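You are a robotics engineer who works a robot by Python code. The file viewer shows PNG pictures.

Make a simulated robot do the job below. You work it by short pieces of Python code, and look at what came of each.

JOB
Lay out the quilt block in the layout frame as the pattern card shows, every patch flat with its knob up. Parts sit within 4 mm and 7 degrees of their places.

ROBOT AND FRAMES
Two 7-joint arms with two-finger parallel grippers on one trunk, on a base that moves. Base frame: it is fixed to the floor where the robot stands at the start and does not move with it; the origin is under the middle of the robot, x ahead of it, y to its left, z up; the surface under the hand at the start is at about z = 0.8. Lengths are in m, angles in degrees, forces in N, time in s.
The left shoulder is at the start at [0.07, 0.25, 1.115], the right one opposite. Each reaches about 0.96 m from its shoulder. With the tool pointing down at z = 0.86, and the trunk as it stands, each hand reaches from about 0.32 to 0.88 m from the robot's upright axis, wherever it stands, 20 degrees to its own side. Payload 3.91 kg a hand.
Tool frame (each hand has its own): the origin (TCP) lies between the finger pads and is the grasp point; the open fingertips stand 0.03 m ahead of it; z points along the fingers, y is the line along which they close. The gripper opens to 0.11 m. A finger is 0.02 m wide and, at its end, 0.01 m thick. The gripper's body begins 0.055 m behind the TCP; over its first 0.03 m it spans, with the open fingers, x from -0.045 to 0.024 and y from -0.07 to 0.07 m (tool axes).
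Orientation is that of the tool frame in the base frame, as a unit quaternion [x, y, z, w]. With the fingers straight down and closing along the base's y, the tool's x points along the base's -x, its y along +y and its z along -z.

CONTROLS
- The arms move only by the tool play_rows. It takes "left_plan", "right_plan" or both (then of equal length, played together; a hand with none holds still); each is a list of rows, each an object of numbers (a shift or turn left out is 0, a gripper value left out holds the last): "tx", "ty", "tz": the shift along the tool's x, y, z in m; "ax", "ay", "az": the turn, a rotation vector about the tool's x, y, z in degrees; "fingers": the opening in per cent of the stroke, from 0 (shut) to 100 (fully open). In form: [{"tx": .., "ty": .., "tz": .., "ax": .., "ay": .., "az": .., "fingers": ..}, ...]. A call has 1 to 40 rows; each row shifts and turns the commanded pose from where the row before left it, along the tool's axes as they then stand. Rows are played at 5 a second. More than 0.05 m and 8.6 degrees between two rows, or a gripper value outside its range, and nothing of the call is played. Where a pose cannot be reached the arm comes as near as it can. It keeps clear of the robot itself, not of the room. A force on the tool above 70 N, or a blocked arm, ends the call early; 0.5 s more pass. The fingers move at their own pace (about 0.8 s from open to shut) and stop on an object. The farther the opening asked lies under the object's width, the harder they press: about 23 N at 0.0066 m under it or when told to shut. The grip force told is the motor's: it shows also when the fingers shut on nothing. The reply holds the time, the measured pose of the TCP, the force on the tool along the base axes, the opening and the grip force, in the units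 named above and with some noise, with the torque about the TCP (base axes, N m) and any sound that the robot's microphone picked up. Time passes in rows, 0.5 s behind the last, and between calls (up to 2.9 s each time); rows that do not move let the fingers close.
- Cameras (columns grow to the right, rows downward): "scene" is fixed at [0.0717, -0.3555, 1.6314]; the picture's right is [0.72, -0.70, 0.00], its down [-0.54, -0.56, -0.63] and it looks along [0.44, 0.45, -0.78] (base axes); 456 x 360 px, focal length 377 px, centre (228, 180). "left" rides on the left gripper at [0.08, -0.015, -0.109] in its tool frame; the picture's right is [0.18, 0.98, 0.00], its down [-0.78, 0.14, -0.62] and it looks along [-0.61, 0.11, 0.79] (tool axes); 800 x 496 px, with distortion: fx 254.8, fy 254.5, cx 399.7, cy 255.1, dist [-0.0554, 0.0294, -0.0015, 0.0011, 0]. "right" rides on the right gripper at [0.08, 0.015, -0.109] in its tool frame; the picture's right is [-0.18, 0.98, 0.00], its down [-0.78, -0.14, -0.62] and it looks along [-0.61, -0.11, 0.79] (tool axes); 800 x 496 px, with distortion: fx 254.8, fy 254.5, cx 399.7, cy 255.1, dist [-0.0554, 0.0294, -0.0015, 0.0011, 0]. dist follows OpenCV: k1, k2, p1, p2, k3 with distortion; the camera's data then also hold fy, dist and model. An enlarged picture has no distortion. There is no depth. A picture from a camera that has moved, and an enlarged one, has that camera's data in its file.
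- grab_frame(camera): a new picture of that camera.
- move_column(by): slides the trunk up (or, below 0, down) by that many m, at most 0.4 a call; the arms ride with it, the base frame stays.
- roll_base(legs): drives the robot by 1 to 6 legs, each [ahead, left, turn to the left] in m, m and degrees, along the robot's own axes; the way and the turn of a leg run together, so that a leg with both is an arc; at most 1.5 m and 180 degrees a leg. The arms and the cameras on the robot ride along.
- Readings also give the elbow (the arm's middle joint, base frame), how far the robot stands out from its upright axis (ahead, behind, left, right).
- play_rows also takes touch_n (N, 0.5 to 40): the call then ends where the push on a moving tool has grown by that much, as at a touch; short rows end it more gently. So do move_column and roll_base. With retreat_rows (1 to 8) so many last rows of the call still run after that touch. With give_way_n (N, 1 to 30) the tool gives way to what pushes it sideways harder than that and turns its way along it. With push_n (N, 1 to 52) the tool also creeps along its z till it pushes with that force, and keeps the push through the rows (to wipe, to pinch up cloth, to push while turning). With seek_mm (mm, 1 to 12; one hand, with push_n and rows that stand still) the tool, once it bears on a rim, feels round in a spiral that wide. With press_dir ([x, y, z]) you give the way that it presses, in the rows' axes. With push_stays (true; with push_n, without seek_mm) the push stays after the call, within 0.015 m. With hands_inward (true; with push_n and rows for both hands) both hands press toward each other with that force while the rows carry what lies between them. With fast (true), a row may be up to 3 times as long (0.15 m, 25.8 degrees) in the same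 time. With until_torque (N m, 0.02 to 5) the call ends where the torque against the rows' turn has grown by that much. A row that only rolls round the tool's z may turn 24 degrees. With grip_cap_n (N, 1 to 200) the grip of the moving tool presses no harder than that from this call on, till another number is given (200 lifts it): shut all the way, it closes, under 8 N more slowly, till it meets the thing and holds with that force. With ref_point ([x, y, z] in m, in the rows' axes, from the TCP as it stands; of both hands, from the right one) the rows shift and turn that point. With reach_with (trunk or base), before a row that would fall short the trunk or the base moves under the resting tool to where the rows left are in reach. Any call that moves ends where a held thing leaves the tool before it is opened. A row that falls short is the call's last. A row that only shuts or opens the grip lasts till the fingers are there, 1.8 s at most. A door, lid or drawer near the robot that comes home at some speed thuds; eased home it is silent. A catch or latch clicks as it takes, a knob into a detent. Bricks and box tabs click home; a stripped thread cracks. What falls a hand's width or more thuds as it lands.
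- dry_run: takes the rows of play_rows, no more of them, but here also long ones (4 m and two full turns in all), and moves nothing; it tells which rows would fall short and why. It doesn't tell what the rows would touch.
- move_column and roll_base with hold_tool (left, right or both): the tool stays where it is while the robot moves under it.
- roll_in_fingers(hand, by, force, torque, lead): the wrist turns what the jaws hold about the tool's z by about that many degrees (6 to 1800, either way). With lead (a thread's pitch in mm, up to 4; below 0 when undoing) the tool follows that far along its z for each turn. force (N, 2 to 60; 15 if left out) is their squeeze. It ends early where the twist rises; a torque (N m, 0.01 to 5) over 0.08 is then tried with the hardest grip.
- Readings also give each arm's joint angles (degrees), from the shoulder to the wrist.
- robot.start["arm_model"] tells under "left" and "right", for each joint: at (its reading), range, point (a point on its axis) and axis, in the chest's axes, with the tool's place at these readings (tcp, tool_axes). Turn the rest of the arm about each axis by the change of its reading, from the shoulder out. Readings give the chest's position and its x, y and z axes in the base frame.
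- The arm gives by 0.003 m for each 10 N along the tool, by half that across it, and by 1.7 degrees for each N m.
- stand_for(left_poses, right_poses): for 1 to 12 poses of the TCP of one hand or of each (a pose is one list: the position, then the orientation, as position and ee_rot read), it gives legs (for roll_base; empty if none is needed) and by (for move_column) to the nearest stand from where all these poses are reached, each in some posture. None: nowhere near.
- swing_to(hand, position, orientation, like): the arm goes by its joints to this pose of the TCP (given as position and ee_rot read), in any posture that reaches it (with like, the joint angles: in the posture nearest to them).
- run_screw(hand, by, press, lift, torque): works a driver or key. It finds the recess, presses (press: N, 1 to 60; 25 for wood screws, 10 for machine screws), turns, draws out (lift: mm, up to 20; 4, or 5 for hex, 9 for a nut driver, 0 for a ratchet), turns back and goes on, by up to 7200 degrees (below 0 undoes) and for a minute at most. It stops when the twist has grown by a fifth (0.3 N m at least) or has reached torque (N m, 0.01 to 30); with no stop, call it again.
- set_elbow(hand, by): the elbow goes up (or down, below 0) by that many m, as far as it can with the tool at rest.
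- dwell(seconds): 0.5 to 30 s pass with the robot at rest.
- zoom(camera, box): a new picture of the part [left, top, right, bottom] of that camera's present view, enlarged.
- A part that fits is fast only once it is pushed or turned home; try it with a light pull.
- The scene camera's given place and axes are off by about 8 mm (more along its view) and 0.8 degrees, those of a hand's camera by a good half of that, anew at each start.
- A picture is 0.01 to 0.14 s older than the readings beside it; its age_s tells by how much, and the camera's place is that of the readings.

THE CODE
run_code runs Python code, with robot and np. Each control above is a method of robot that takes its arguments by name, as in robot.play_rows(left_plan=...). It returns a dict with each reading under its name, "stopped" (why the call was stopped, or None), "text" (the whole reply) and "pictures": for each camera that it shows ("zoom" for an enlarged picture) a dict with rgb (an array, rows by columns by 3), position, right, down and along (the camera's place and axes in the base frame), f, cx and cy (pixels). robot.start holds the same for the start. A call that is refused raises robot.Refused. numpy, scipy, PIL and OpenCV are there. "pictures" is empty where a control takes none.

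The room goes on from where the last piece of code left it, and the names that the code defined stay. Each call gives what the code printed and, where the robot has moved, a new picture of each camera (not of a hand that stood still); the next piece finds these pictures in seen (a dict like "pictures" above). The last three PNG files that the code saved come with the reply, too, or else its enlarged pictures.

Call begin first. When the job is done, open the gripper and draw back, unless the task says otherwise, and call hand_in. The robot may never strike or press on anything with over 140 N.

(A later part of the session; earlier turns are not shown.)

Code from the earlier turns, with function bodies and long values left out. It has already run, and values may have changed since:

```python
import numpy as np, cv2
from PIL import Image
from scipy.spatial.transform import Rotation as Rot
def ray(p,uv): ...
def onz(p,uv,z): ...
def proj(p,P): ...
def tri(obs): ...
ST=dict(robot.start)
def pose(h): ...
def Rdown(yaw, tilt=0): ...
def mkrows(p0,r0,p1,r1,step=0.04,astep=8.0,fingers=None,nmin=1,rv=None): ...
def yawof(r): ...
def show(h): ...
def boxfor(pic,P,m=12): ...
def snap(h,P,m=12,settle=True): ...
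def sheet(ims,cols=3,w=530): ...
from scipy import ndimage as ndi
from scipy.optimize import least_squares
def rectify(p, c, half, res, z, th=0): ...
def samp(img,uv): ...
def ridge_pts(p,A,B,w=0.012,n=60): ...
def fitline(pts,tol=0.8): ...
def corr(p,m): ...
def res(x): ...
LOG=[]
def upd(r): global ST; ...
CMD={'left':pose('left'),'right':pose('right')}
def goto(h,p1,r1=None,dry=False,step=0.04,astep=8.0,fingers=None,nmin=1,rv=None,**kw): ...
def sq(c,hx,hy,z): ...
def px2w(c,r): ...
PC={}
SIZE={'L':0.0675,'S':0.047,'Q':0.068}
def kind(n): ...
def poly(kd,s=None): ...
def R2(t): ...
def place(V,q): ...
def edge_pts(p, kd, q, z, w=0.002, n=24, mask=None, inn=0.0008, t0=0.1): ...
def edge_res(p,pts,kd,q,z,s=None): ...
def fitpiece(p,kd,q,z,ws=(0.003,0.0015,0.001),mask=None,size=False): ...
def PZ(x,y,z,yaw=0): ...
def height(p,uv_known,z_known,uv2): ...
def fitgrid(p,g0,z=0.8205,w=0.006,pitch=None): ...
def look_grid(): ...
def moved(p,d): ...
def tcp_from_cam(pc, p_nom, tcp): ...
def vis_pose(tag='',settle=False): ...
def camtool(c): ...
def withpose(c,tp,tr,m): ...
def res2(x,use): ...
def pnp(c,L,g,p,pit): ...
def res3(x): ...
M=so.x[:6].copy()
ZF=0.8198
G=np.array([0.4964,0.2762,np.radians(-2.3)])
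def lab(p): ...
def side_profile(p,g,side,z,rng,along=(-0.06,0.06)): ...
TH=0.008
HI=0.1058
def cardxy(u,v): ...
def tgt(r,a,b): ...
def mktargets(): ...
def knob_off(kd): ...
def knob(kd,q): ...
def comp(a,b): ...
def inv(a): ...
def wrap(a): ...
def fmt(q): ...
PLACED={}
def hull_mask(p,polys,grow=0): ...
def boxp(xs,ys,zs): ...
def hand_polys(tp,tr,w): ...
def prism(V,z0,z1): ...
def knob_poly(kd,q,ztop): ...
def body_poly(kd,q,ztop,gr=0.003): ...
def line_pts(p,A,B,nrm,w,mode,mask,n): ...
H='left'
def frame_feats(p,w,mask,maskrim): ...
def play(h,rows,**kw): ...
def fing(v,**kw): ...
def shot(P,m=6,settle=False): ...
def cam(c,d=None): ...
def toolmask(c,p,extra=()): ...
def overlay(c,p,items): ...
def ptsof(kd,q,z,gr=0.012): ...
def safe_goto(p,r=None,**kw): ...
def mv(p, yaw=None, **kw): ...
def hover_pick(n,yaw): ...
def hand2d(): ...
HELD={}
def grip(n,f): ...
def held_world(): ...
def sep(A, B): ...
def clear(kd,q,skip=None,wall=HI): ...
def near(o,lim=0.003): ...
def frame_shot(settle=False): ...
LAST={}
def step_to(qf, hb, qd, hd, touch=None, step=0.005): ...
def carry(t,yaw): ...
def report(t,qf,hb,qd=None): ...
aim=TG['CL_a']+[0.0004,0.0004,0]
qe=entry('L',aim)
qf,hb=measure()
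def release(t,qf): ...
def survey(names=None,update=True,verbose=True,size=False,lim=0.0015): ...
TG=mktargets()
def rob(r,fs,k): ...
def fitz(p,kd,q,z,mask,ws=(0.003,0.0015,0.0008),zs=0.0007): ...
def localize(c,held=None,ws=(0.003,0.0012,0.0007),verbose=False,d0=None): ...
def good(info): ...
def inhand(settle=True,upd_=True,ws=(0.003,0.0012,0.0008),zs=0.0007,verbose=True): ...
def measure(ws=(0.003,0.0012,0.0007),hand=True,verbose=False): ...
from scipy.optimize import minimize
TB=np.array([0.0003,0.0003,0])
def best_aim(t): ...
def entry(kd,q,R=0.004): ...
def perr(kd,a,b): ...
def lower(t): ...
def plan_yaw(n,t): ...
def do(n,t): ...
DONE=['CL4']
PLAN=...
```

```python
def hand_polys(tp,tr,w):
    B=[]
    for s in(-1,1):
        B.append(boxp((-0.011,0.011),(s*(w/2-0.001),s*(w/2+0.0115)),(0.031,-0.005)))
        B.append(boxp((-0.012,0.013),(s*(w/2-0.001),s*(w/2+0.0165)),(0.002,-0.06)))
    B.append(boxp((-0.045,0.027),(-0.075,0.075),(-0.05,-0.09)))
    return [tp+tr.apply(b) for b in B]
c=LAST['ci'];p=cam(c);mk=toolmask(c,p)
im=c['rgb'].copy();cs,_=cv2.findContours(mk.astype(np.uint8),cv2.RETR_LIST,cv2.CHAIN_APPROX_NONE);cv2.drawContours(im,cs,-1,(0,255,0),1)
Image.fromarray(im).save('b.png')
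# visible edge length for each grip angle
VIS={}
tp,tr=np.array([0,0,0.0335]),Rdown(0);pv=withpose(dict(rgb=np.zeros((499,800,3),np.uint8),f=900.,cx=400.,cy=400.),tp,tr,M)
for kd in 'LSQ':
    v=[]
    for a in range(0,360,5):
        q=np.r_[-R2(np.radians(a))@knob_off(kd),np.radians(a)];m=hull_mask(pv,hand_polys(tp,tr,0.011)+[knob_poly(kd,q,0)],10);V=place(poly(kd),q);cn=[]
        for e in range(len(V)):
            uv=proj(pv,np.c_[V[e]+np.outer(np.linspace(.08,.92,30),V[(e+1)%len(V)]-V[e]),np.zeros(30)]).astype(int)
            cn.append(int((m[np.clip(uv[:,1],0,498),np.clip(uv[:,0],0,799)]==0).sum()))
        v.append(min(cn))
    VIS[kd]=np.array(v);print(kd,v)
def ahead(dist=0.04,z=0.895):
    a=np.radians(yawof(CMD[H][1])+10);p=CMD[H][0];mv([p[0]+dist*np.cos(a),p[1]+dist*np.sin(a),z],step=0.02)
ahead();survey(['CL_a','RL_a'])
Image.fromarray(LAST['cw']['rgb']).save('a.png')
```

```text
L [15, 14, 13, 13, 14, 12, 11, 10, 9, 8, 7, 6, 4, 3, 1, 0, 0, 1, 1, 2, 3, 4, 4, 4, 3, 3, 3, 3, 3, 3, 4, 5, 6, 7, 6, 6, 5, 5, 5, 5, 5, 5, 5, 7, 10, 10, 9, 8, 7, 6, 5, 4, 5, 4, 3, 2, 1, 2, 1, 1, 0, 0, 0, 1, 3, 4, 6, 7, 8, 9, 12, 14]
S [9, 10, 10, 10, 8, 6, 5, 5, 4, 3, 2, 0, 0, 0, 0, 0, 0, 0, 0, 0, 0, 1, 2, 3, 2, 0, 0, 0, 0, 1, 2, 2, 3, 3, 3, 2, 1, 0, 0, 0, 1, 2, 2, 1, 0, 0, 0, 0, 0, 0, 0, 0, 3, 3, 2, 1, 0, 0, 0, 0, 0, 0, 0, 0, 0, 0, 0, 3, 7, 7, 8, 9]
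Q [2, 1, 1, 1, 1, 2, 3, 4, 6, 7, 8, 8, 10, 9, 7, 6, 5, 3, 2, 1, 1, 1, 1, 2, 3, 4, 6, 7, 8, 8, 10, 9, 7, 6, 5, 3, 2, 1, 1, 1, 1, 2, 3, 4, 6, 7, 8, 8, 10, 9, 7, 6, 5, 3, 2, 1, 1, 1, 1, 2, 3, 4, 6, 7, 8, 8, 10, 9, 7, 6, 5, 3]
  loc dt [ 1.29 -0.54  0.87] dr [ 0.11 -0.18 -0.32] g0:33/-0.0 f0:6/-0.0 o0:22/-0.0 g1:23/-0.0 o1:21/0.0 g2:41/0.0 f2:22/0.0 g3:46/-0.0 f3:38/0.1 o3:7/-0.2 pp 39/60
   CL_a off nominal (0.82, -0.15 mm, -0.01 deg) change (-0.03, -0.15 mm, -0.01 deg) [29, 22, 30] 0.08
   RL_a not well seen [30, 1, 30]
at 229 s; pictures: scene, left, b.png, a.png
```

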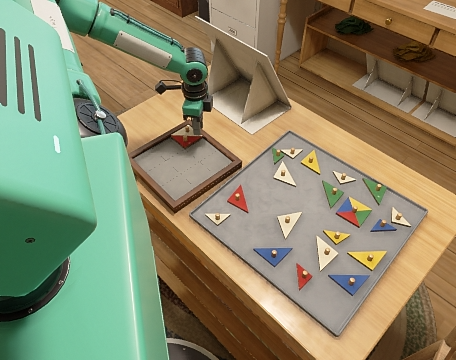

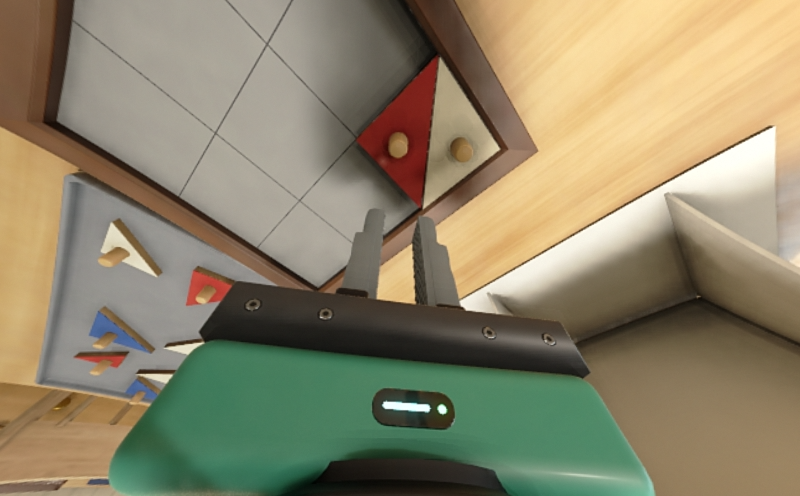

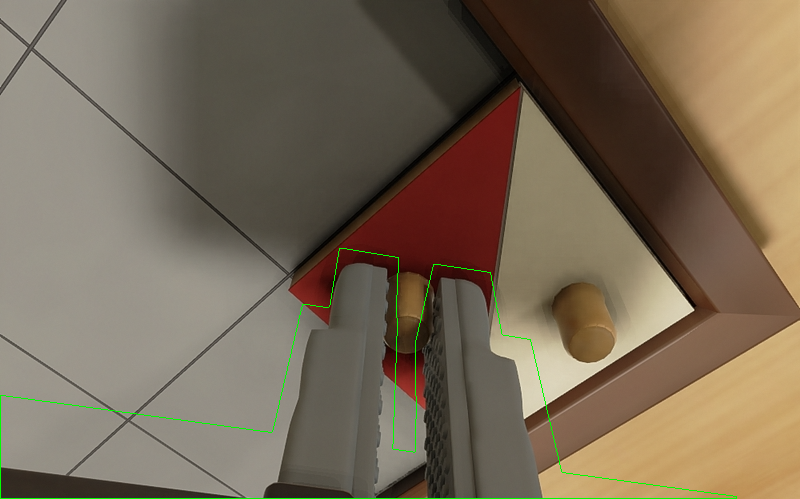

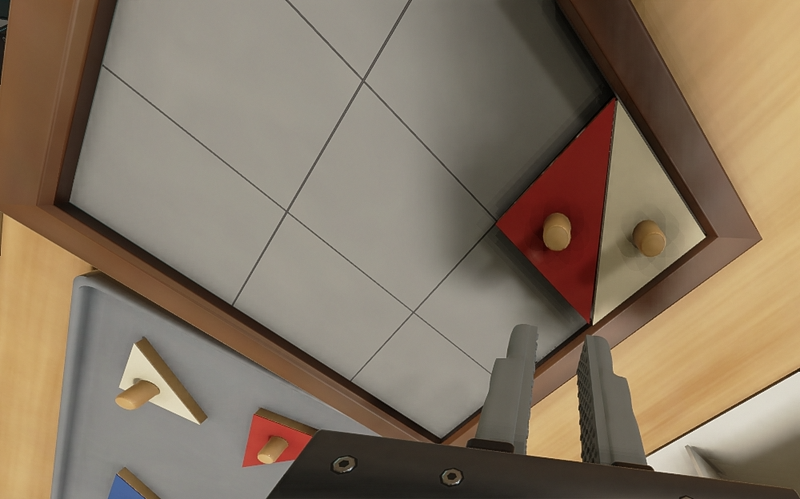

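```python
c=LAST['ci']
FO=[[(388,268),(357,262),(343,267),(334,290),(330,328),(311,329),(304,375),(289,440),(270,520),(380,520),(386,380),(390,300)],
    [(440,276),(472,279),(485,290),(491,320),(492,351),(515,359),(522,400),(528,440),(548,520),(424,520),(423,380),(431,320)]]
FON=[(np.array(a,float)-[c['cx'],c['cy']])/c['f'] for a in FO]
def toolmask(c,p,extra=()):
    p0=cam(c)
    if 0.009<c['open']<0.0125:
        m=hull_mask(p0,hand_polys(*c['cmd'],c['open'])[-1:])
        for a in FON: cv2.fillPoly(m,[np.int32(np.round(a*c['f']+[c['cx'],c['cy']]))],1)
        m=cv2.dilate(m,np.ones((5,5),np.uint8))
    else: m=hull_mask(p0,hand_polys(*c['cmd'],c['open']),1)
    return (m|hull_mask(p,list(extra),1)).astype(np.float32)
def edge_pts(p,kd,q,z,w=0.002,n=24,mask=None,inn=0.0007,t0=0.1):
    img=lab(p);Hh,W=img.shape[:2]
    V=place(poly(kd),q);out=[]
    s=np.arange(-w-inn,w+0.0005,0.00005)
    for e in range(len(V)):
        a,b=V[e],V[(e+1)%len(V)];d=(b-a)/np.linalg.norm(b-a);nn=np.array([d[1],-d[0]])
        for t in np.linspace(t0,1-t0,n):
            P=np.c_[a+(b-a)*t+np.outer(s,nn),np.full(len(s),z)]
            if (P[0]-p['position'])@p['along']<0.02: continue
            uv=proj(p,P)
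            if uv.min()<3 or uv[:,0].max()>W-3 or uv[:,1].max()>Hh-3: continue
            if mask is not None and samp(mask,uv).max()>0.01: continue
            c=np.stack([samp(img[...,k],uv) for k in range(3)],1)
            c0=c[:6].mean(0);D=np.linalg.norm(c-c0,axis=1)
            ppm=np.linalg.norm(uv[-1]-uv[0])/(len(s)-1)
            k=max(2,int(round(2.2/ppm)));idx=np.where(D>20)[0]
            if len(idx)==0 or idx[0]<7: continue
            i=idx[0];lo=max(0,i-k);hi=min(len(s)-1,i+k)
            u=c[min(len(s)-1,i+max(1,int(0.5/ppm)))]-c0;u/=np.linalg.norm(u)  # the way the colour first leaves
            gr=ndi.gaussian_filter1d(np.gradient(c@u),max(1,0.4/ppm))
            j=i
            while j<hi and gr[j+1]>gr[j]: j+=1
            while j>lo and gr[j-1]>gr[j]: j-=1
            if j in(lo,hi): continue
            out.append((e,uv[j]))
    return out
def enough(cnt,k=7): return sorted(cnt)[-2]>=k and (len(cnt)==3 or (max(cnt[0],cnt[2])>=k and max(cnt[1],cnt[3])>=k))
def survey(names=None,update=True,verbose=True,lim=0.0015,tight=True):
    cw=frame_shot(settle=True);d,dt,info=localize(cw,verbose=verbose);LAST.update(cw=cw,d=d)
    if not good(info): raise RuntimeError('frame not found where expected')
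    p=cam(cw,d);kp=[knob_poly(kind(n),comp(G,q),ZF+TH) for n,q in PLACED.items()];mk=toolmask(cw,p,kp);out={}
    for n in PLACED:
        pp,mm=p,mk
        if names and n in names and tight:
            ct=shot(ptsof(kind(n),comp(G,PLACED[n]),ZF+TH,0.01));pp=cam(ct,d);mm=toolmask(ct,pp,kp);LAST['ct']=ct
        f=fitz(pp,kind(n),comp(G,PLACED[n]),ZF+TH,mm,ws=(lim,0.0008),zs=0.00003)
        if f is None or not enough(f['cnt'],7 if names and n in names else 14):
            if names and n in names: print('  ',n,'not well seen',f and f['cnt'])
            continue
        q=comp(inv(G),f['q']);ch=q-PLACED[n];ch[2]=wrap(ch[2]);out[n]=q;dn=q-TG[n]
        if (names and n in names) or np.hypot(*ch[:2])>0.0004 or abs(ch[2])>0.01: print('  ',n,'off nominal',fmt(dn),'change',fmt(ch),f['cnt'],'%.2f'%f['rms'])
        if update: PLACED[n]=PLACED[n]+ch*(1 if (names and n in names) or np.hypot(*ch[:2])>0.0005 and min(f['cnt'])>10 else 0.3)
    LAST['p']=p
    return out
def inhand(settle=True,upd_=True,ws=(0.003,0.0012,0.0008),zs=0.0007,verbose=True):
    kd,q,z=held_world();c=shot(ptsof(kd,q,z,0.006),settle=settle);p=cam(c)
    f=fitz(p,kd,q,z,toolmask(c,p,[knob_poly(kd,q,z)]),ws=ws,zs=zs)
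    if f is None or not enough(f['cnt'],5):
        print('  in hand: poorly seen',f and f['cnt']);return c,p,dict(q=q,z=z,cnt=[0],bad=True)
    rel=comp(inv(hand2d()),f['q']);ch=np.r_[rel[:2]-HELD['rel'][:2],wrap(rel[2]-HELD['rel'][2])]
    if verbose or np.hypot(*ch[:2])>0.0003 or abs(ch[2])>0.005: print('  in hand: change',fmt(ch),'knob',np.round(knob(kd,rel)*1000,2),'dz %.2f'%((f['z']-CMD[H][0][2])*1000),f['cnt'],'%.2f'%f['rms'])
    if upd_: HELD['rel']=rel;HELD['dz']=f['z']-CMD[H][0][2]
    return c,p,f
cv_=dict(rgb=np.zeros((499,800,3),np.uint8),f=900.,cx=400.,cy=400.,cmd=(tp,tr),open=0.011);pv=cam(cv_)
for kd in 'LSQ':
    v=[]
    for a in range(0,360,5):
        q=np.r_[-R2(np.radians(a))@knob_off(kd),np.radians(a)];m=cv2.dilate(toolmask(cv_,pv,[knob_poly(kd,q,0)]),np.ones((11,11),np.uint8));V=place(poly(kd),q);cn=[]
        for e in range(len(V)):
            uv=proj(pv,np.c_[V[e]+np.outer(np.linspace(.08,.92,30),V[(e+1)%len(V)]-V[e]),np.zeros(30)]).astype(int)
            cn.append(int((m[np.clip(uv[:,1],0,498),np.clip(uv[:,0],0,799)]==0).sum()))
        v.append(min(cn))
    VIS[kd]=np.array(v);print(kd,v)
def plan_yaw(n,t):
    D=np.degrees(wrap(TG[t][2]+G[2]-PC[n][2]));k=knob(kind(t),TG[t]);out=np.degrees(np.arctan2(k[1],k[0]))-12 if t!='SQ' else -10
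    kp=knob(kind(n),PC[n]);best=None
    for DD in(D,D+360,D-360):
        if abs(DD)>235: continue
        for yp in np.arange(-180,96,5.):
            y0=yp-DD
            if not -190<=y0<=45: continue
            if kp[0]>0.66 and kp[1]>0.0 and -178<y0<-50: continue
            a=int(round((np.degrees(PC[n][2])-y0)/5));v=np.mean([VIS[kind(n)][(a+i)%72] for i in(-1,0,1)])
            c=abs(np.degrees(wrap(np.radians(yp-out))))**2/2000+abs(DD)/200+((y0+50)/140)**2*0.5+max(0,9-v)*0.5
            if best is None or c<best[0]: best=(c,y0,yp,v)
    return best[1:]
print([(n,np.round(plan_yaw(n,t))) for n,t in PLAN[1:]])
survey(['CL_a','RL_a']);print(near(clear('L',PLACED['RL_a'],'RL_a')))
```

```text
L [18, 17, 17, 17, 17, 17, 15, 13, 11, 10, 9, 8, 7, 5, 4, 3, 4, 5, 5, 6, 7, 8, 9, 11, 8, 5, 5, 6, 6, 7, 7, 8, 11, 9, 9, 8, 9, 9, 9, 9, 10, 10, 11, 11, 13, 13, 12, 11, 9, 8, 7, 6, 12, 13, 11, 9, 8, 5, 4, 3, 2, 2, 3, 4, 6, 7, 8, 10, 13, 16, 17, 19]
S [11, 11, 11, 12, 12, 11, 11, 9, 6, 5, 4, 3, 2, 0, 0, 0, 0, 0, 0, 1, 3, 5, 8, 8, 5, 0, 0, 1, 2, 3, 4, 4, 5, 6, 6, 4, 3, 2, 5, 5, 5, 5, 4, 3, 2, 2, 1, 0, 0, 0, 0, 3, 7, 9, 6, 4, 2, 0, 0, 0, 0, 0, 0, 0, 0, 5, 7, 8, 8, 9, 10, 10]
Q [7, 5, 4, 4, 5, 7, 9, 10, 13, 14, 13, 11, 13, 14, 13, 11, 10, 8, 7, 5, 4, 4, 5, 7, 9, 10, 13, 14, 13, 11, 13, 14, 13, 11, 10, 8, 7, 5, 4, 4, 5, 7, 9, 10, 13, 14, 13, 11, 13, 14, 13, 11, 10, 8, 7, 5, 4, 4, 5, 7, 9, 10, 13, 14, 13, 11, 13, 14, 13, 11, 10, 8]
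[('RL1', array([33., 20.,  9.])), ('CS3', array([  4., -15.,   5.])), ('BS', array([-64., -25.,   7.])), ('BL1', array([ 34., -60.,   9.])), ('CL2', array([-55., -55.,  17.])), ('RS', array([-158.,   65.,    7.])), ('CS2', array([34., 75.,  5.])), ('GL2', array([ -75., -180.,   10.])), ('SQ', array([-162.,   10.,   10.])), ('BL2', array([  42., -140.,    9.])), ('CS4', array([ -30., -105.,    5.])), ('YS', array([-179.,  -35.,    9.])), ('GL1', array([-153., -160.,    9.])), ('CL1', array([40., 70.,  5.])), ('GS', array([-45., -95.,  11.])), ('CS1', array([-38.,  95.,   7.])), ('YL1', array([-181.,  -95.,    9.])), ('YL2', array([ -45., -140.,    9.])), ('CL3', array([-190., -120.,   15.]))]
  loc dt [ 1.32 -0.5   0.82] dr [ 0.11 -0.14 -0.33] g0:33/-0.0 f0:6/-0.1 o0:22/-0.0 g1:23/-0.0 o1:21/0.0 g2:41/0.0 f2:22/0.0 g3:46/-0.0 f3:38/0.0 o3:7/-0.1 pp 35/53
   CL_a off nominal (0.86, -0.19 mm, 0.03 deg) change (0.04, -0.04 mm, 0.05 deg) [30, 30, 30] 0.12
   RL_a off nominal (-0.61, 0.23 mm, -0.58 deg) change (-1.41, 0.46 mm, -0.80 deg) [30, 30, 22] 0.10
{'CL_a': 0.81, 'w+x': 2.35, 'w+y': 1.05}
at 229 s; pictures: scene, 492_zoom.png, 493_zoom.png, 494_zoom.png
```

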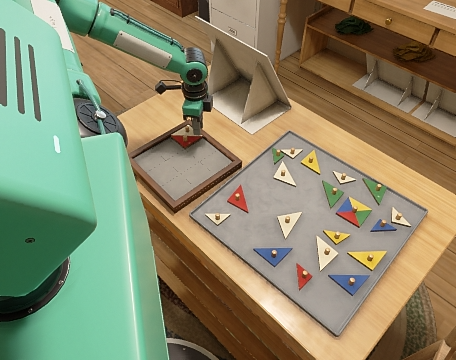

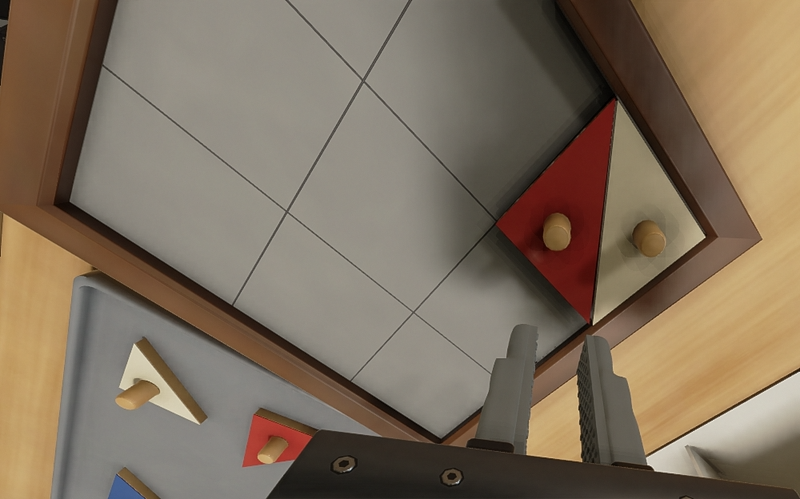

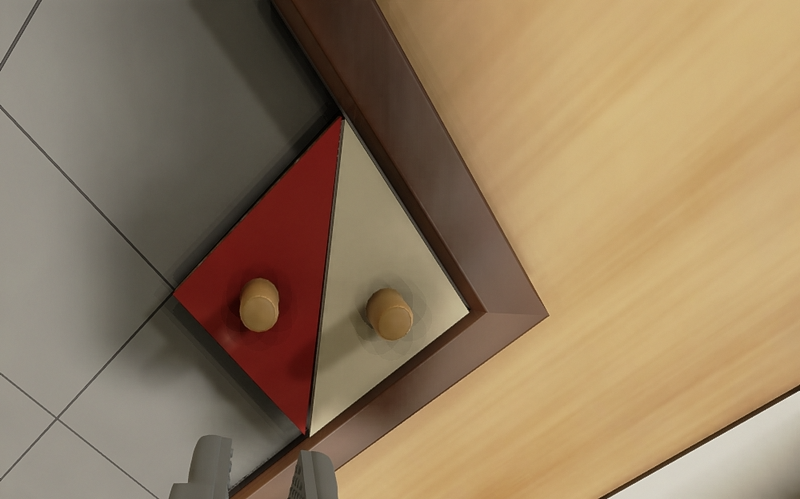

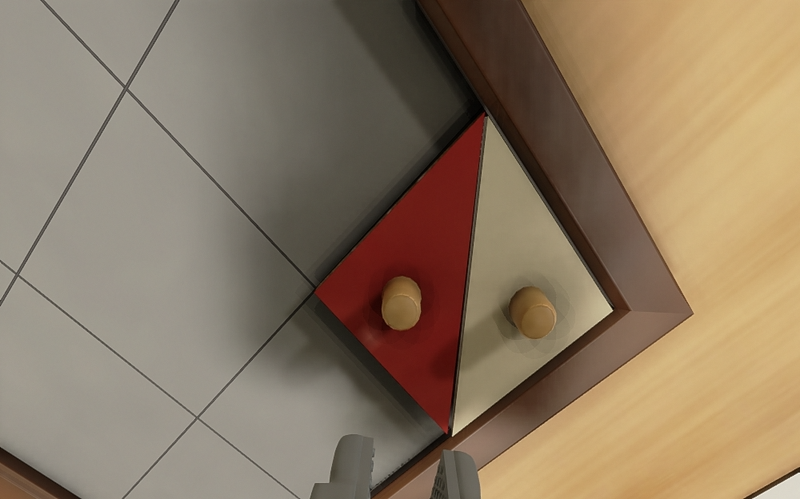

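```python
def blend(qf,qd,g):
    e=qd-qf;e[2]=wrap(e[2]);o=qf.copy()
    o[:2]+=e[:2]*(1 if np.hypot(*e[:2])>0.0012 else g)
    o[2]+=0 if abs(e[2])<np.radians(0.25) else e[2]*(0.6 if abs(e[2])<0.015 else 0.9)
    return o
def lower(t):
    kd=kind(t);qf,hb=measure(verbose=False)
    aim=best_aim(t);qe=entry(kd,aim);mg=lambda q:min(clear(kd,q,wall=HI+0.0005).values());g0=mg(qe)
    print('  aim off nominal',fmt(aim-TG[t]),'entry',fmt(qe-aim),'gap %.2f'%(g0*1000))
    for attempt in range(3):
        for i in range(7):
            r=step_to(qf,hb,blend(qf,qe,0.75),0.012) if hb<0.03 else step_to(qf,hb,blend(qf,qe,1),0.013,step=0.015)
            qf,hb=measure();report(t,qf,hb,qe)
            if mg(qf)>min(0.0009,0.55*g0): break
        r=step_to(qf,hb,blend(qf,qe,0.5) if perr(kd,qf,qe)>0.0007 else qf,0.002,touch=3.5,step=0.002);qf,hb=measure();report(t,qf,hb,qe)
        if hb<0.0045: break
        print('  landed high; lifting');goto(H,CMD[H][0]+[0,0,0.013-hb],step=0.005);qf,hb=measure()
    else: raise RuntimeError('did not go in')
    for i in range(4):
        if perr(kd,qf,aim)<0.0005: break
        r=step_to(qf,hb,blend(qf,aim,0.75),hb if 0.0008<hb<0.003 else 0.0018,touch=3.5);qf,hb=measure();report(t,qf,hb,aim)
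        if r.get('stopped'): break
    r=goto(H,CMD[H][0]-[0,0,hb+0.002],step=0.001,touch_n=2.5);qf,hb=measure(verbose=True);report(t,qf,hb,aim)
    if hb>0.0015: raise RuntimeError('not on the floor')
    return qf
def report(t,qf,hb,qd=None):
    qd=TG[t] if qd is None else qd
    print('  off',fmt(qf-qd),'h %.1f'%(hb*1000),near(clear(kind(t),qf),0.002),'F',ST['left_force'])
def upd(r):
    for k,v in r.items():
        if k not in('pictures',): ST[k]=v
    LOG.append(r.get('text'))
    for ln in (r.get('text') or '').split('\n'):
        if any(w in ln.lower() for w in('sound','heard','thud','click','microphone','short','left the','slip')): print('NOTE:',ln)
    if r.get('stopped'): print('  touch stop' if 'as much as was asked' in r['stopped'] else 'STOPPED: '+r['stopped'])
    return r
def do(n,t):
    y0,yp,v=plan_yaw(n,t);print('==',n,'->',t,'yaws %.0f %.0f'%(y0,yp))
    c,p,f=hover_pick(n,y0)
    if not enough(f['cnt'],8) or np.linalg.norm(f['q'][:2]-PC[n][:2])>0.006: raise RuntimeError('patch not where expected')
    PC[n]=f['q'];grip(n,f);inhand();carry(t,yp);qf=lower(t);release(t,qf);DONE.append(n);ahead(0.035);survey([t])
    print('  gaps',near(clear(kind(t),PLACED[t],t),0.002))
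def pics():
    Image.fromarray(sheet([LAST['ci']['rgb'],LAST['cw']['rgb']],2,800)).save('a.png')
do(*PLAN[1]);pics()
```

```text
== RL1 -> RL_b yaws 33 20
RL1 tray (521.38, 69.41 mm, 146.70 deg) was (522.80, 68.90 mm, 146.19 deg) z 812.4 [30, 24, 29] 0.09 J7 110.3
  grip open 0.0105 force 15.9 F [0.1, 0.3, -0.6]
  in hand: change (-0.16, -0.20 mm, 0.26 deg) knob [-0.18 -0.21] dz -32.81 [30, 14, 9] 0.04
  place yaw 19 J [51.1, 111.3, -83.8, 117.2, 88.0, -56.7, 56.5] elbow [0.2931, 0.4566, 1.3155]
  aim off nominal (0.29, 0.05 mm, -0.25 deg) entry (-0.39, -1.51 mm, 0.00 deg) gap 2.00
  off (-1.16, 0.69 mm, 0.05 deg) h 12.1 {'RL_a': 1.28} F [1.2, 0.0, 0.6]
  off (0.09, -0.41 mm, 0.09 deg) h 1.9 {'w+x': 1.45} F [-0.3, 0.6, -0.9]
  off (-0.20, 0.30 mm, 0.22 deg) h 2.2 {'CL_a': 1.19, 'RL_a': 0.01, 'w+x': 1.4} F [0.8, -0.3, 0.1]
  off (0.66, 0.04 mm, 0.23 deg) h 2.4 {'CL_a': 0.75, 'RL_a': 0.26, 'w+x': 0.54} F [0.4, -1.1, -0.2]
  off (0.64, 0.09 mm, 0.17 deg) h 2.5 {'CL_a': 0.76, 'RL_a': 0.27, 'w+x': 0.54} F [-0.4, 0.5, 0.2]
  off (-0.32, 0.23 mm, 0.23 deg) h 2.0 {'CL_a': 1.32, 'RL_a': 0.08, 'w+x': 1.52} F [0.3, -1.3, 0.4]
  touch stop
  in hand: change (0.46, -0.03 mm, -0.25 deg) knob [ 0.04 -0.22] dz -32.62 [26, 14, 9] 0.12
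  loc dt [-0.58 -0.89 -0.44] dr [ 0.21 -0.14 -0.21] g0:15/0.1 f0:26/0.0 o0:16/-0.0 g1:30/0.0 f1:33/0.1 o1:35/-0.1 g2:39/0.0 f2:11/0.0 g3:33/0.0 f3:27/-0.0 o3:5/0.1 pp 14/23
  off (-0.13, 0.25 mm, -0.01 deg) h -0.6 {'CL_a': 1.24, 'RL_a': 0.25, 'w+x': 1.24} F [-0.8, -0.4, -0.1]
  loc dt [-0.04 -1.63  0.34] dr [ 0.22 -0.07 -0.22] g0:16/0.1 f0:28/-0.1 o0:29/0.1 g1:24/-0.0 f1:32/0.1 o1:48/-0.1 g2:28/-0.0 g3:29/0.0 f3:20/-0.0 pp 49/62
   RL_b off nominal (-0.25, 0.09 mm, -0.19 deg) change (-0.41, -0.22 mm, 0.07 deg) [30, 28, 30] 0.11
  gaps {'CL_a': 1.66, 'RL_a': 0.51, 'w+x': 1.68}
at 257 s; pictures: scene, left, a.png
```

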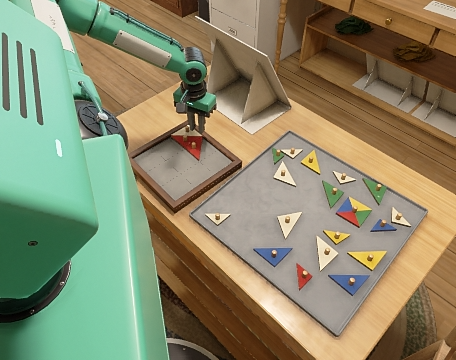

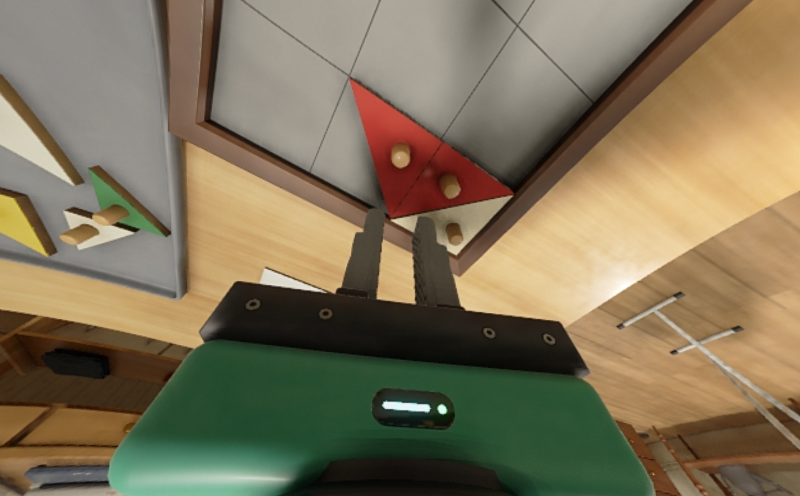

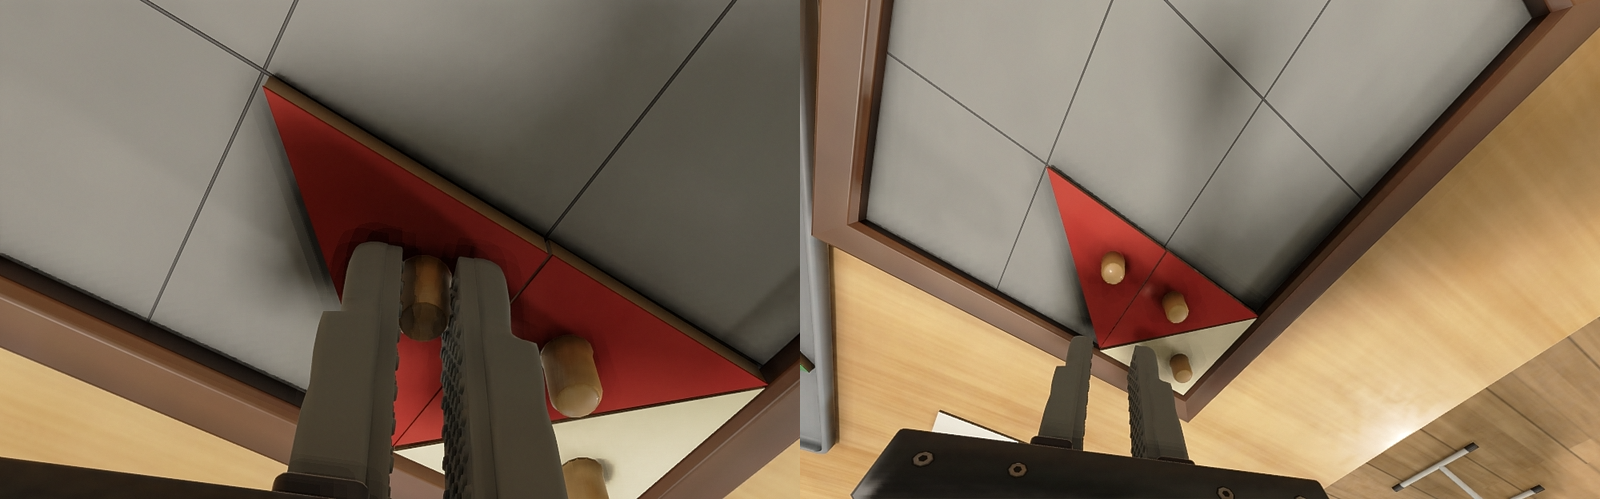

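```python
do(*PLAN[2]);do(*PLAN[3]);pics()
```

```text
== CS3 -> CS_top yaws 4 -15
CS3 tray (784.83, -83.93 mm, -162.74 deg) was (784.59, -88.21 mm, -163.08 deg) z 813.7 [21, 10, 30] 0.05 J7 59.1
  grip open 0.0108 force 15.7 F [0.3, 0.1, -0.5]
  in hand: change (-0.59, -0.13 mm, -0.16 deg) knob [-0.59 -0.12] dz -33.24 [17, 5, 21] 0.06
  place yaw -15 J [49.6, 106.3, -79.5, 113.0, 88.8, -59.6, 22.8] elbow [0.3238, 0.4526, 1.2994]
  aim off nominal (0.30, 0.30 mm, 0.00 deg) entry (-0.71, -2.59 mm, 0.00 deg) gap 2.00
  off (0.47, -0.02 mm, 0.17 deg) h 13.3 {'w+x': 0.93} F [0.4, 0.0, 0.4]
  off (0.77, 0.31 mm, -0.08 deg) h 2.2 {'w+x': 0.68} F [-0.3, 0.0, -0.5]
  off (-0.01, -0.40 mm, -0.05 deg) h 2.6 {'CL_a': 1.34, 'RL_a': 1.82, 'RL_b': 0.96, 'w+x': 0.78} F [0.0, 0.0, 0.3]
  touch stop
  in hand: change (0.11, -0.08 mm, -0.06 deg) knob [-0.99 -0.22] dz -32.52 [20, 6, 23] 0.03
  loc dt [-0.78 -1.62 -0.53] dr [ 0.09 -0.05 -0.2 ] g0:13/-0.0 f0:5/0.0 o0:22/-0.0 g1:8/-0.0 o1:7/-0.0 g3:23/0.0 f3:10/0.0 pp 74/82
  off (-0.19, -0.57 mm, -0.10 deg) h -0.3 {'CL_a': 1.57, 'RL_a': 1.85, 'RL_b': 0.98, 'w+x': 0.92} F [-0.5, 0.4, -1.0]
  loc dt [-0.57 -1.52  0.01] dr [ 0.09  0.15 -0.24] g0:15/0.1 f0:13/-0.1 o0:49/0.0 g1:9/0.0 g3:25/0.0 f3:28/-0.0 o3:4/0.2 pp 95/108
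   RL_a off nominal (-0.18, -0.02 mm, -0.65 deg) change (0.50, -0.28 mm, -0.15 deg) [7, 30, 30] 0.09
   CS_top off nominal (-0.02, -0.27 mm, -0.17 deg) change (-0.13, -0.00 mm, -0.07 deg) [30, 26, 30] 0.09
  gaps {'CL_a': 1.65, 'RL_a': 1.62, 'RL_b': 0.93, 'w+x': 1.01}
== BS -> BS yaws -64 -25
BS tray (719.93, -248.22 mm, 48.82 deg) was (719.59, -251.67 mm, 48.39 deg) z 814.3 [30, 29, 30] 0.04 J7 4.0
  grip open 0.0106 force 15.7 F [0.3, 0.3, -0.5]
  in hand: change (0.17, -0.10 mm, 0.10 deg) knob [ 0.16 -0.1 ] dz -33.20 [27, 9, 9] 0.03
  place yaw -26 J [47.8, 107.2, -78.5, 118.1, 86.4, -58.7, 17.5] elbow [0.3204, 0.4546, 1.3057]
  aim off nominal (-0.07, -0.07 mm, -0.17 deg) entry (-0.30, -1.87 mm, 0.00 deg) gap 2.00
  off (-0.67, 0.10 mm, 0.00 deg) h 13.3 {'RL_b': 1.45} F [-0.1, -0.4, -0.8]
  off (-0.89, 0.38 mm, -0.00 deg) h 1.6 {'RL_b': 1.11} F [-0.2, 0.5, -0.6]
  off (0.69, -0.32 mm, 0.06 deg) h 0.9 {'RL_b': 1.59, 'CS_top': 0.18, 'w+x': 0.91} F [0.8, -0.2, -0.1]
  off (-0.33, -0.02 mm, -0.13 deg) h 0.9 {'RL_b': 0.62, 'CS_top': 0.69, 'w+x': 1.97} F [-0.4, 0.3, 0.2]
  touch stop
  in hand: change (0.02, 0.00 mm, 0.21 deg) knob [ 0.38 -0.17] dz -33.26 [27, 9, 9] 0.03
  loc dt [-1.03 -1.61 -0.19] dr [ 0.1  -0.04 -0.33] g0:15/0.0 o0:23/-0.1 g1:17/0.0 g2:34/0.0 g3:20/0.1 f3:41/-0.0 pp 63/82
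  off (-0.02, 0.46 mm, 0.07 deg) h -0.9 {'RL_b': 0.53, 'CS_top': 0.13, 'w+x': 1.61} F [0.0, -0.5, 0.9]
  loc dt [-1.25 -2.46 -0.36] dr [ 0.07  0.03 -0.33] g0:16/0.0 f0:11/-0.1 o0:36/-0.0 g1:12/0.0 f1:5/-0.1 g2:13/-0.0 g3:16/0.0 f3:37/-0.1 o3:10/0.1 pp 122/139
   RL_b off nominal (-0.57, -0.15 mm, -0.03 deg) change (-0.34, -0.27 mm, 0.18 deg) [23, 29, 17] 0.13
   BS off nominal (-0.66, 0.35 mm, 0.04 deg) change (-0.57, -0.04 mm, 0.14 deg) [29, 27, 30] 0.15
  gaps {'RL_b': 0.13, 'CS_top': 0.53}
at 312 s; pictures: scene, left, a.png
```

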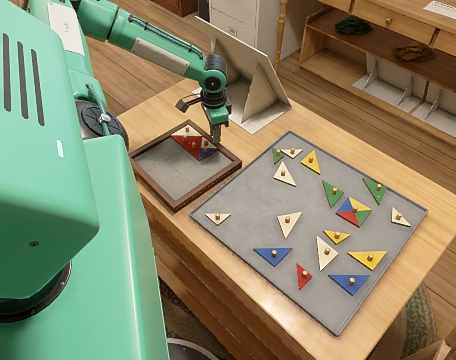

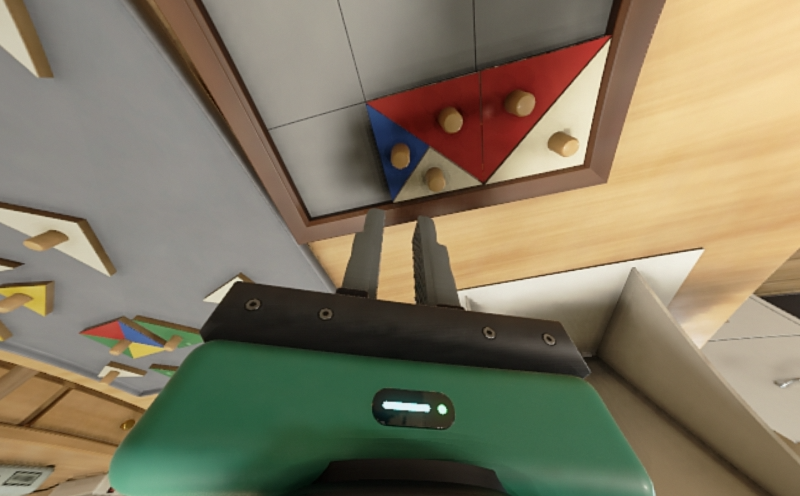

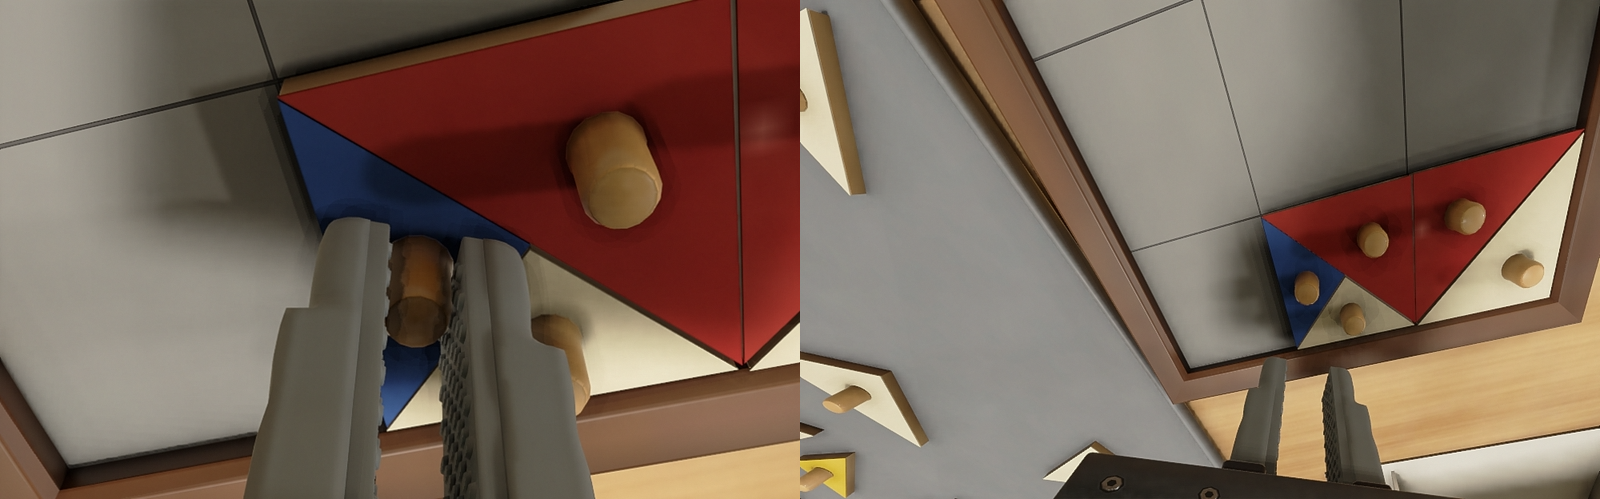

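```python
PLAN=[('CL2','CL_b'),('BL1','BL_a'),('RS','RS'),('CS2','CS_left'),('GL2','GL_a'),('SQ','SQ'),('BL2','BL_b'),('CS4','CS_right'),('YS','YS'),('CL1','CL_c'),('GL1','GL_b'),('GS','GS'),('CS1','CS_bot'),('YL1','YL_a'),('YL2','YL_b'),('CL3','CL_d')]
G[:2]-=np.array([-0.0003,-0.0010]);G[2]+=np.radians(0.2)
def nxt():
    n,t=[a for a in PLAN if a[0] not in DONE][0];do(n,t)
nxt();nxt();pics()
```

```text
== CL2 -> CL_b yaws -56 -55
CL2 tray (551.79, -192.17 mm, -47.40 deg) was (553.38, -195.04 mm, -47.64 deg) z 814.8 [30, 30, 25] 0.05 J7 35.8
  grip open 0.0107 force 15.6 F [-0.4, -0.4, 0.2]
  in hand: change (-0.01, -0.16 mm, 0.10 deg) knob [-0.01 -0.15] dz -33.80 [16, 23, 17] 0.09
  place yaw -55 J [49.0, 99.6, -75.0, 119.7, 82.2, -64.7, -2.7] elbow [0.3561, 0.4405, 1.2697]
  aim off nominal (0.30, 0.30 mm, 0.00 deg) entry (-1.23, -0.41 mm, 0.00 deg) gap 1.48
  off (0.80, 0.30 mm, -0.33 deg) h 13.5 {'CS_top': 0.96, 'BS': 1.77, 'w+x': 0.97, 'w-y': 1.15} F [-0.5, -0.1, -0.6]
  in hand: change (-0.64, -0.06 mm, 0.02 deg) knob [-0.6  -0.27] dz -33.06 [17, 30, 18] 0.05
  off (-0.50, 0.28 mm, 0.18 deg) h 3.5 {'CS_top': 1.7, 'BS': 1.13, 'w-y': 1.11} F [1.0, 0.5, -0.5]
  off (-0.41, -0.39 mm, 0.16 deg) h 2.0 {'CS_top': 0.93, 'BS': 1.57, 'w+x': 1.13, 'w-y': 0.87} F [0.2, 0.6, 1.2]
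  off (-0.19, 0.50 mm, 0.14 deg) h 1.5 {'CS_top': 0.3, 'BS': 1.11, 'w+x': 0.93, 'w-y': 1.78} F [0.0, -0.2, 0.2]
  off (-0.20, 0.52 mm, 0.13 deg) h 1.5 {'CS_top': 0.29, 'BS': 1.1, 'w+x': 0.94, 'w-y': 1.81} F [-0.5, 0.5, -0.2]
  off (0.03, -0.57 mm, 0.09 deg) h 1.6 {'CS_top': 1.26, 'w+x': 0.72, 'w-y': 0.74} F [0.4, 0.4, 0.1]
  touch stop
  in hand: change (0.03, 0.02 mm, -0.10 deg) knob [-0.71 -0.26] dz -32.86 [16, 30, 18] 0.03
  loc dt [-0.48 -1.46 -0.32] dr [ 0.14 -0.03  0.03] g0:15/0.0 o0:36/0.0 g2:19/-0.0 g3:19/-0.0 f3:32/-0.1 o3:17/0.1 pp 114/116
  off (0.39, -0.73 mm, 0.04 deg) h 0.5 {'CS_top': 1.66, 'w+x': 0.38, 'w-y': 0.63} F [0.4, -0.4, -0.2]
  loc dt [-0.16 -1.4  -1.44] dr [ 0.17 -0.01  0.07] g0:16/-0.0 o0:46/0.0 g2:12/-0.0 g3:13/-0.0 f3:29/-0.1 o3:31/0.1 pp 134/143
   BS off nominal (-1.03, 0.14 mm, 0.24 deg) change (-0.37, -0.21 mm, 0.20 deg) [30, 16, 25] 0.12
   CL_b off nominal (0.78, -0.54 mm, 0.04 deg) change (0.09, -0.11 mm, -0.00 deg) [30, 30, 30] 0.06
  gaps {'CS_top': 1.82, 'w+x': 0.3, 'w-y': 0.52}
== BL1 -> BL_a yaws 33 -60
BL1 tray (461.56, -105.20 mm, -133.49 deg) was (461.53, -109.26 mm, -133.69 deg) z 813.3 [24, 15, 30] 0.04 J7 134.3
  grip open 0.0109 force 15.9 F [-0.2, -0.1, 1.5]
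  in hand: change (0.01, -0.09 mm, 0.06 deg) knob [ 0.01 -0.09] dz -33.22 [30, 10, 30] 0.07
  place yaw -60 J [46.2, 105.5, -76.8, 122.7, 82.8, -59.4, -9.6] elbow [0.3298, 0.4478, 1.3035]
  aim off nominal (0.30, 0.30 mm, 0.00 deg) entry (-0.80, -0.90 mm, 0.00 deg) gap 1.41
  off (-0.03, 0.30 mm, 0.14 deg) h 12.8 {'RL_b': 1.42, 'CS_top': 1.34, 'BS': 1.12, 'CL_b': 1.6, 'w-y': 1.15} F [0.7, -0.3, 0.4]
  off (0.22, 0.41 mm, 0.00 deg) h 1.6 {'RL_b': 1.26, 'CS_top': 1.13, 'BS': 1.0, 'CL_b': 1.55, 'w+x': 1.79, 'w-y': 1.32} F [0.8, 0.3, 0.0]
  off (-0.41, -0.02 mm, 0.02 deg) h 1.8 {'RL_b': 0.81, 'CS_top': 0.66, 'BS': 0.54, 'CL_b': 1.77, 'w+x': 1.62, 'w-y': 1.78} F [0.6, 0.0, -1.2]
  in hand: change (0.10, -0.06 mm, 0.06 deg) knob [ 0.21 -0.12] dz -33.42 [29, 10, 30] 0.05
  loc dt [-0.61 -2.14  1.22] dr [-0.02 -0.06  0.19] o0:38/-0.0 g1:16/-0.1 g2:33/-0.0 f2:17/0.1 g3:32/-0.0 f3:32/0.0 o3:7/-0.1 pp 109/122
  off (-0.32, -0.48 mm, 0.06 deg) h -0.9 {'RL_b': 1.27, 'CS_top': 0.93, 'BS': 1.01, 'CL_b': 1.39, 'w+x': 1.55, 'w-y': 1.31} F [0.7, -0.8, 2.0]
  loc dt [-0.96 -1.5  -0.48] dr [0.03 0.08 0.18] o0:41/0.0 g1:9/-0.1 g2:27/-0.0 f2:11/-0.0 g3:28/-0.0 f3:33/-0.1 o3:24/0.1 pp 151/178
   BL_a off nominal (-0.35, 0.25 mm, 0.02 deg) change (-0.33, 0.43 mm, -0.05 deg) [30, 24, 27] 0.16
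  gaps {'RL_b': 0.79, 'CS_top': 0.88, 'BS': 0.65, 'CL_b': 1.92, 'w+x': 1.86, 'w-y': 1.75}
at 369 s; pictures: scene, left, a.png
```

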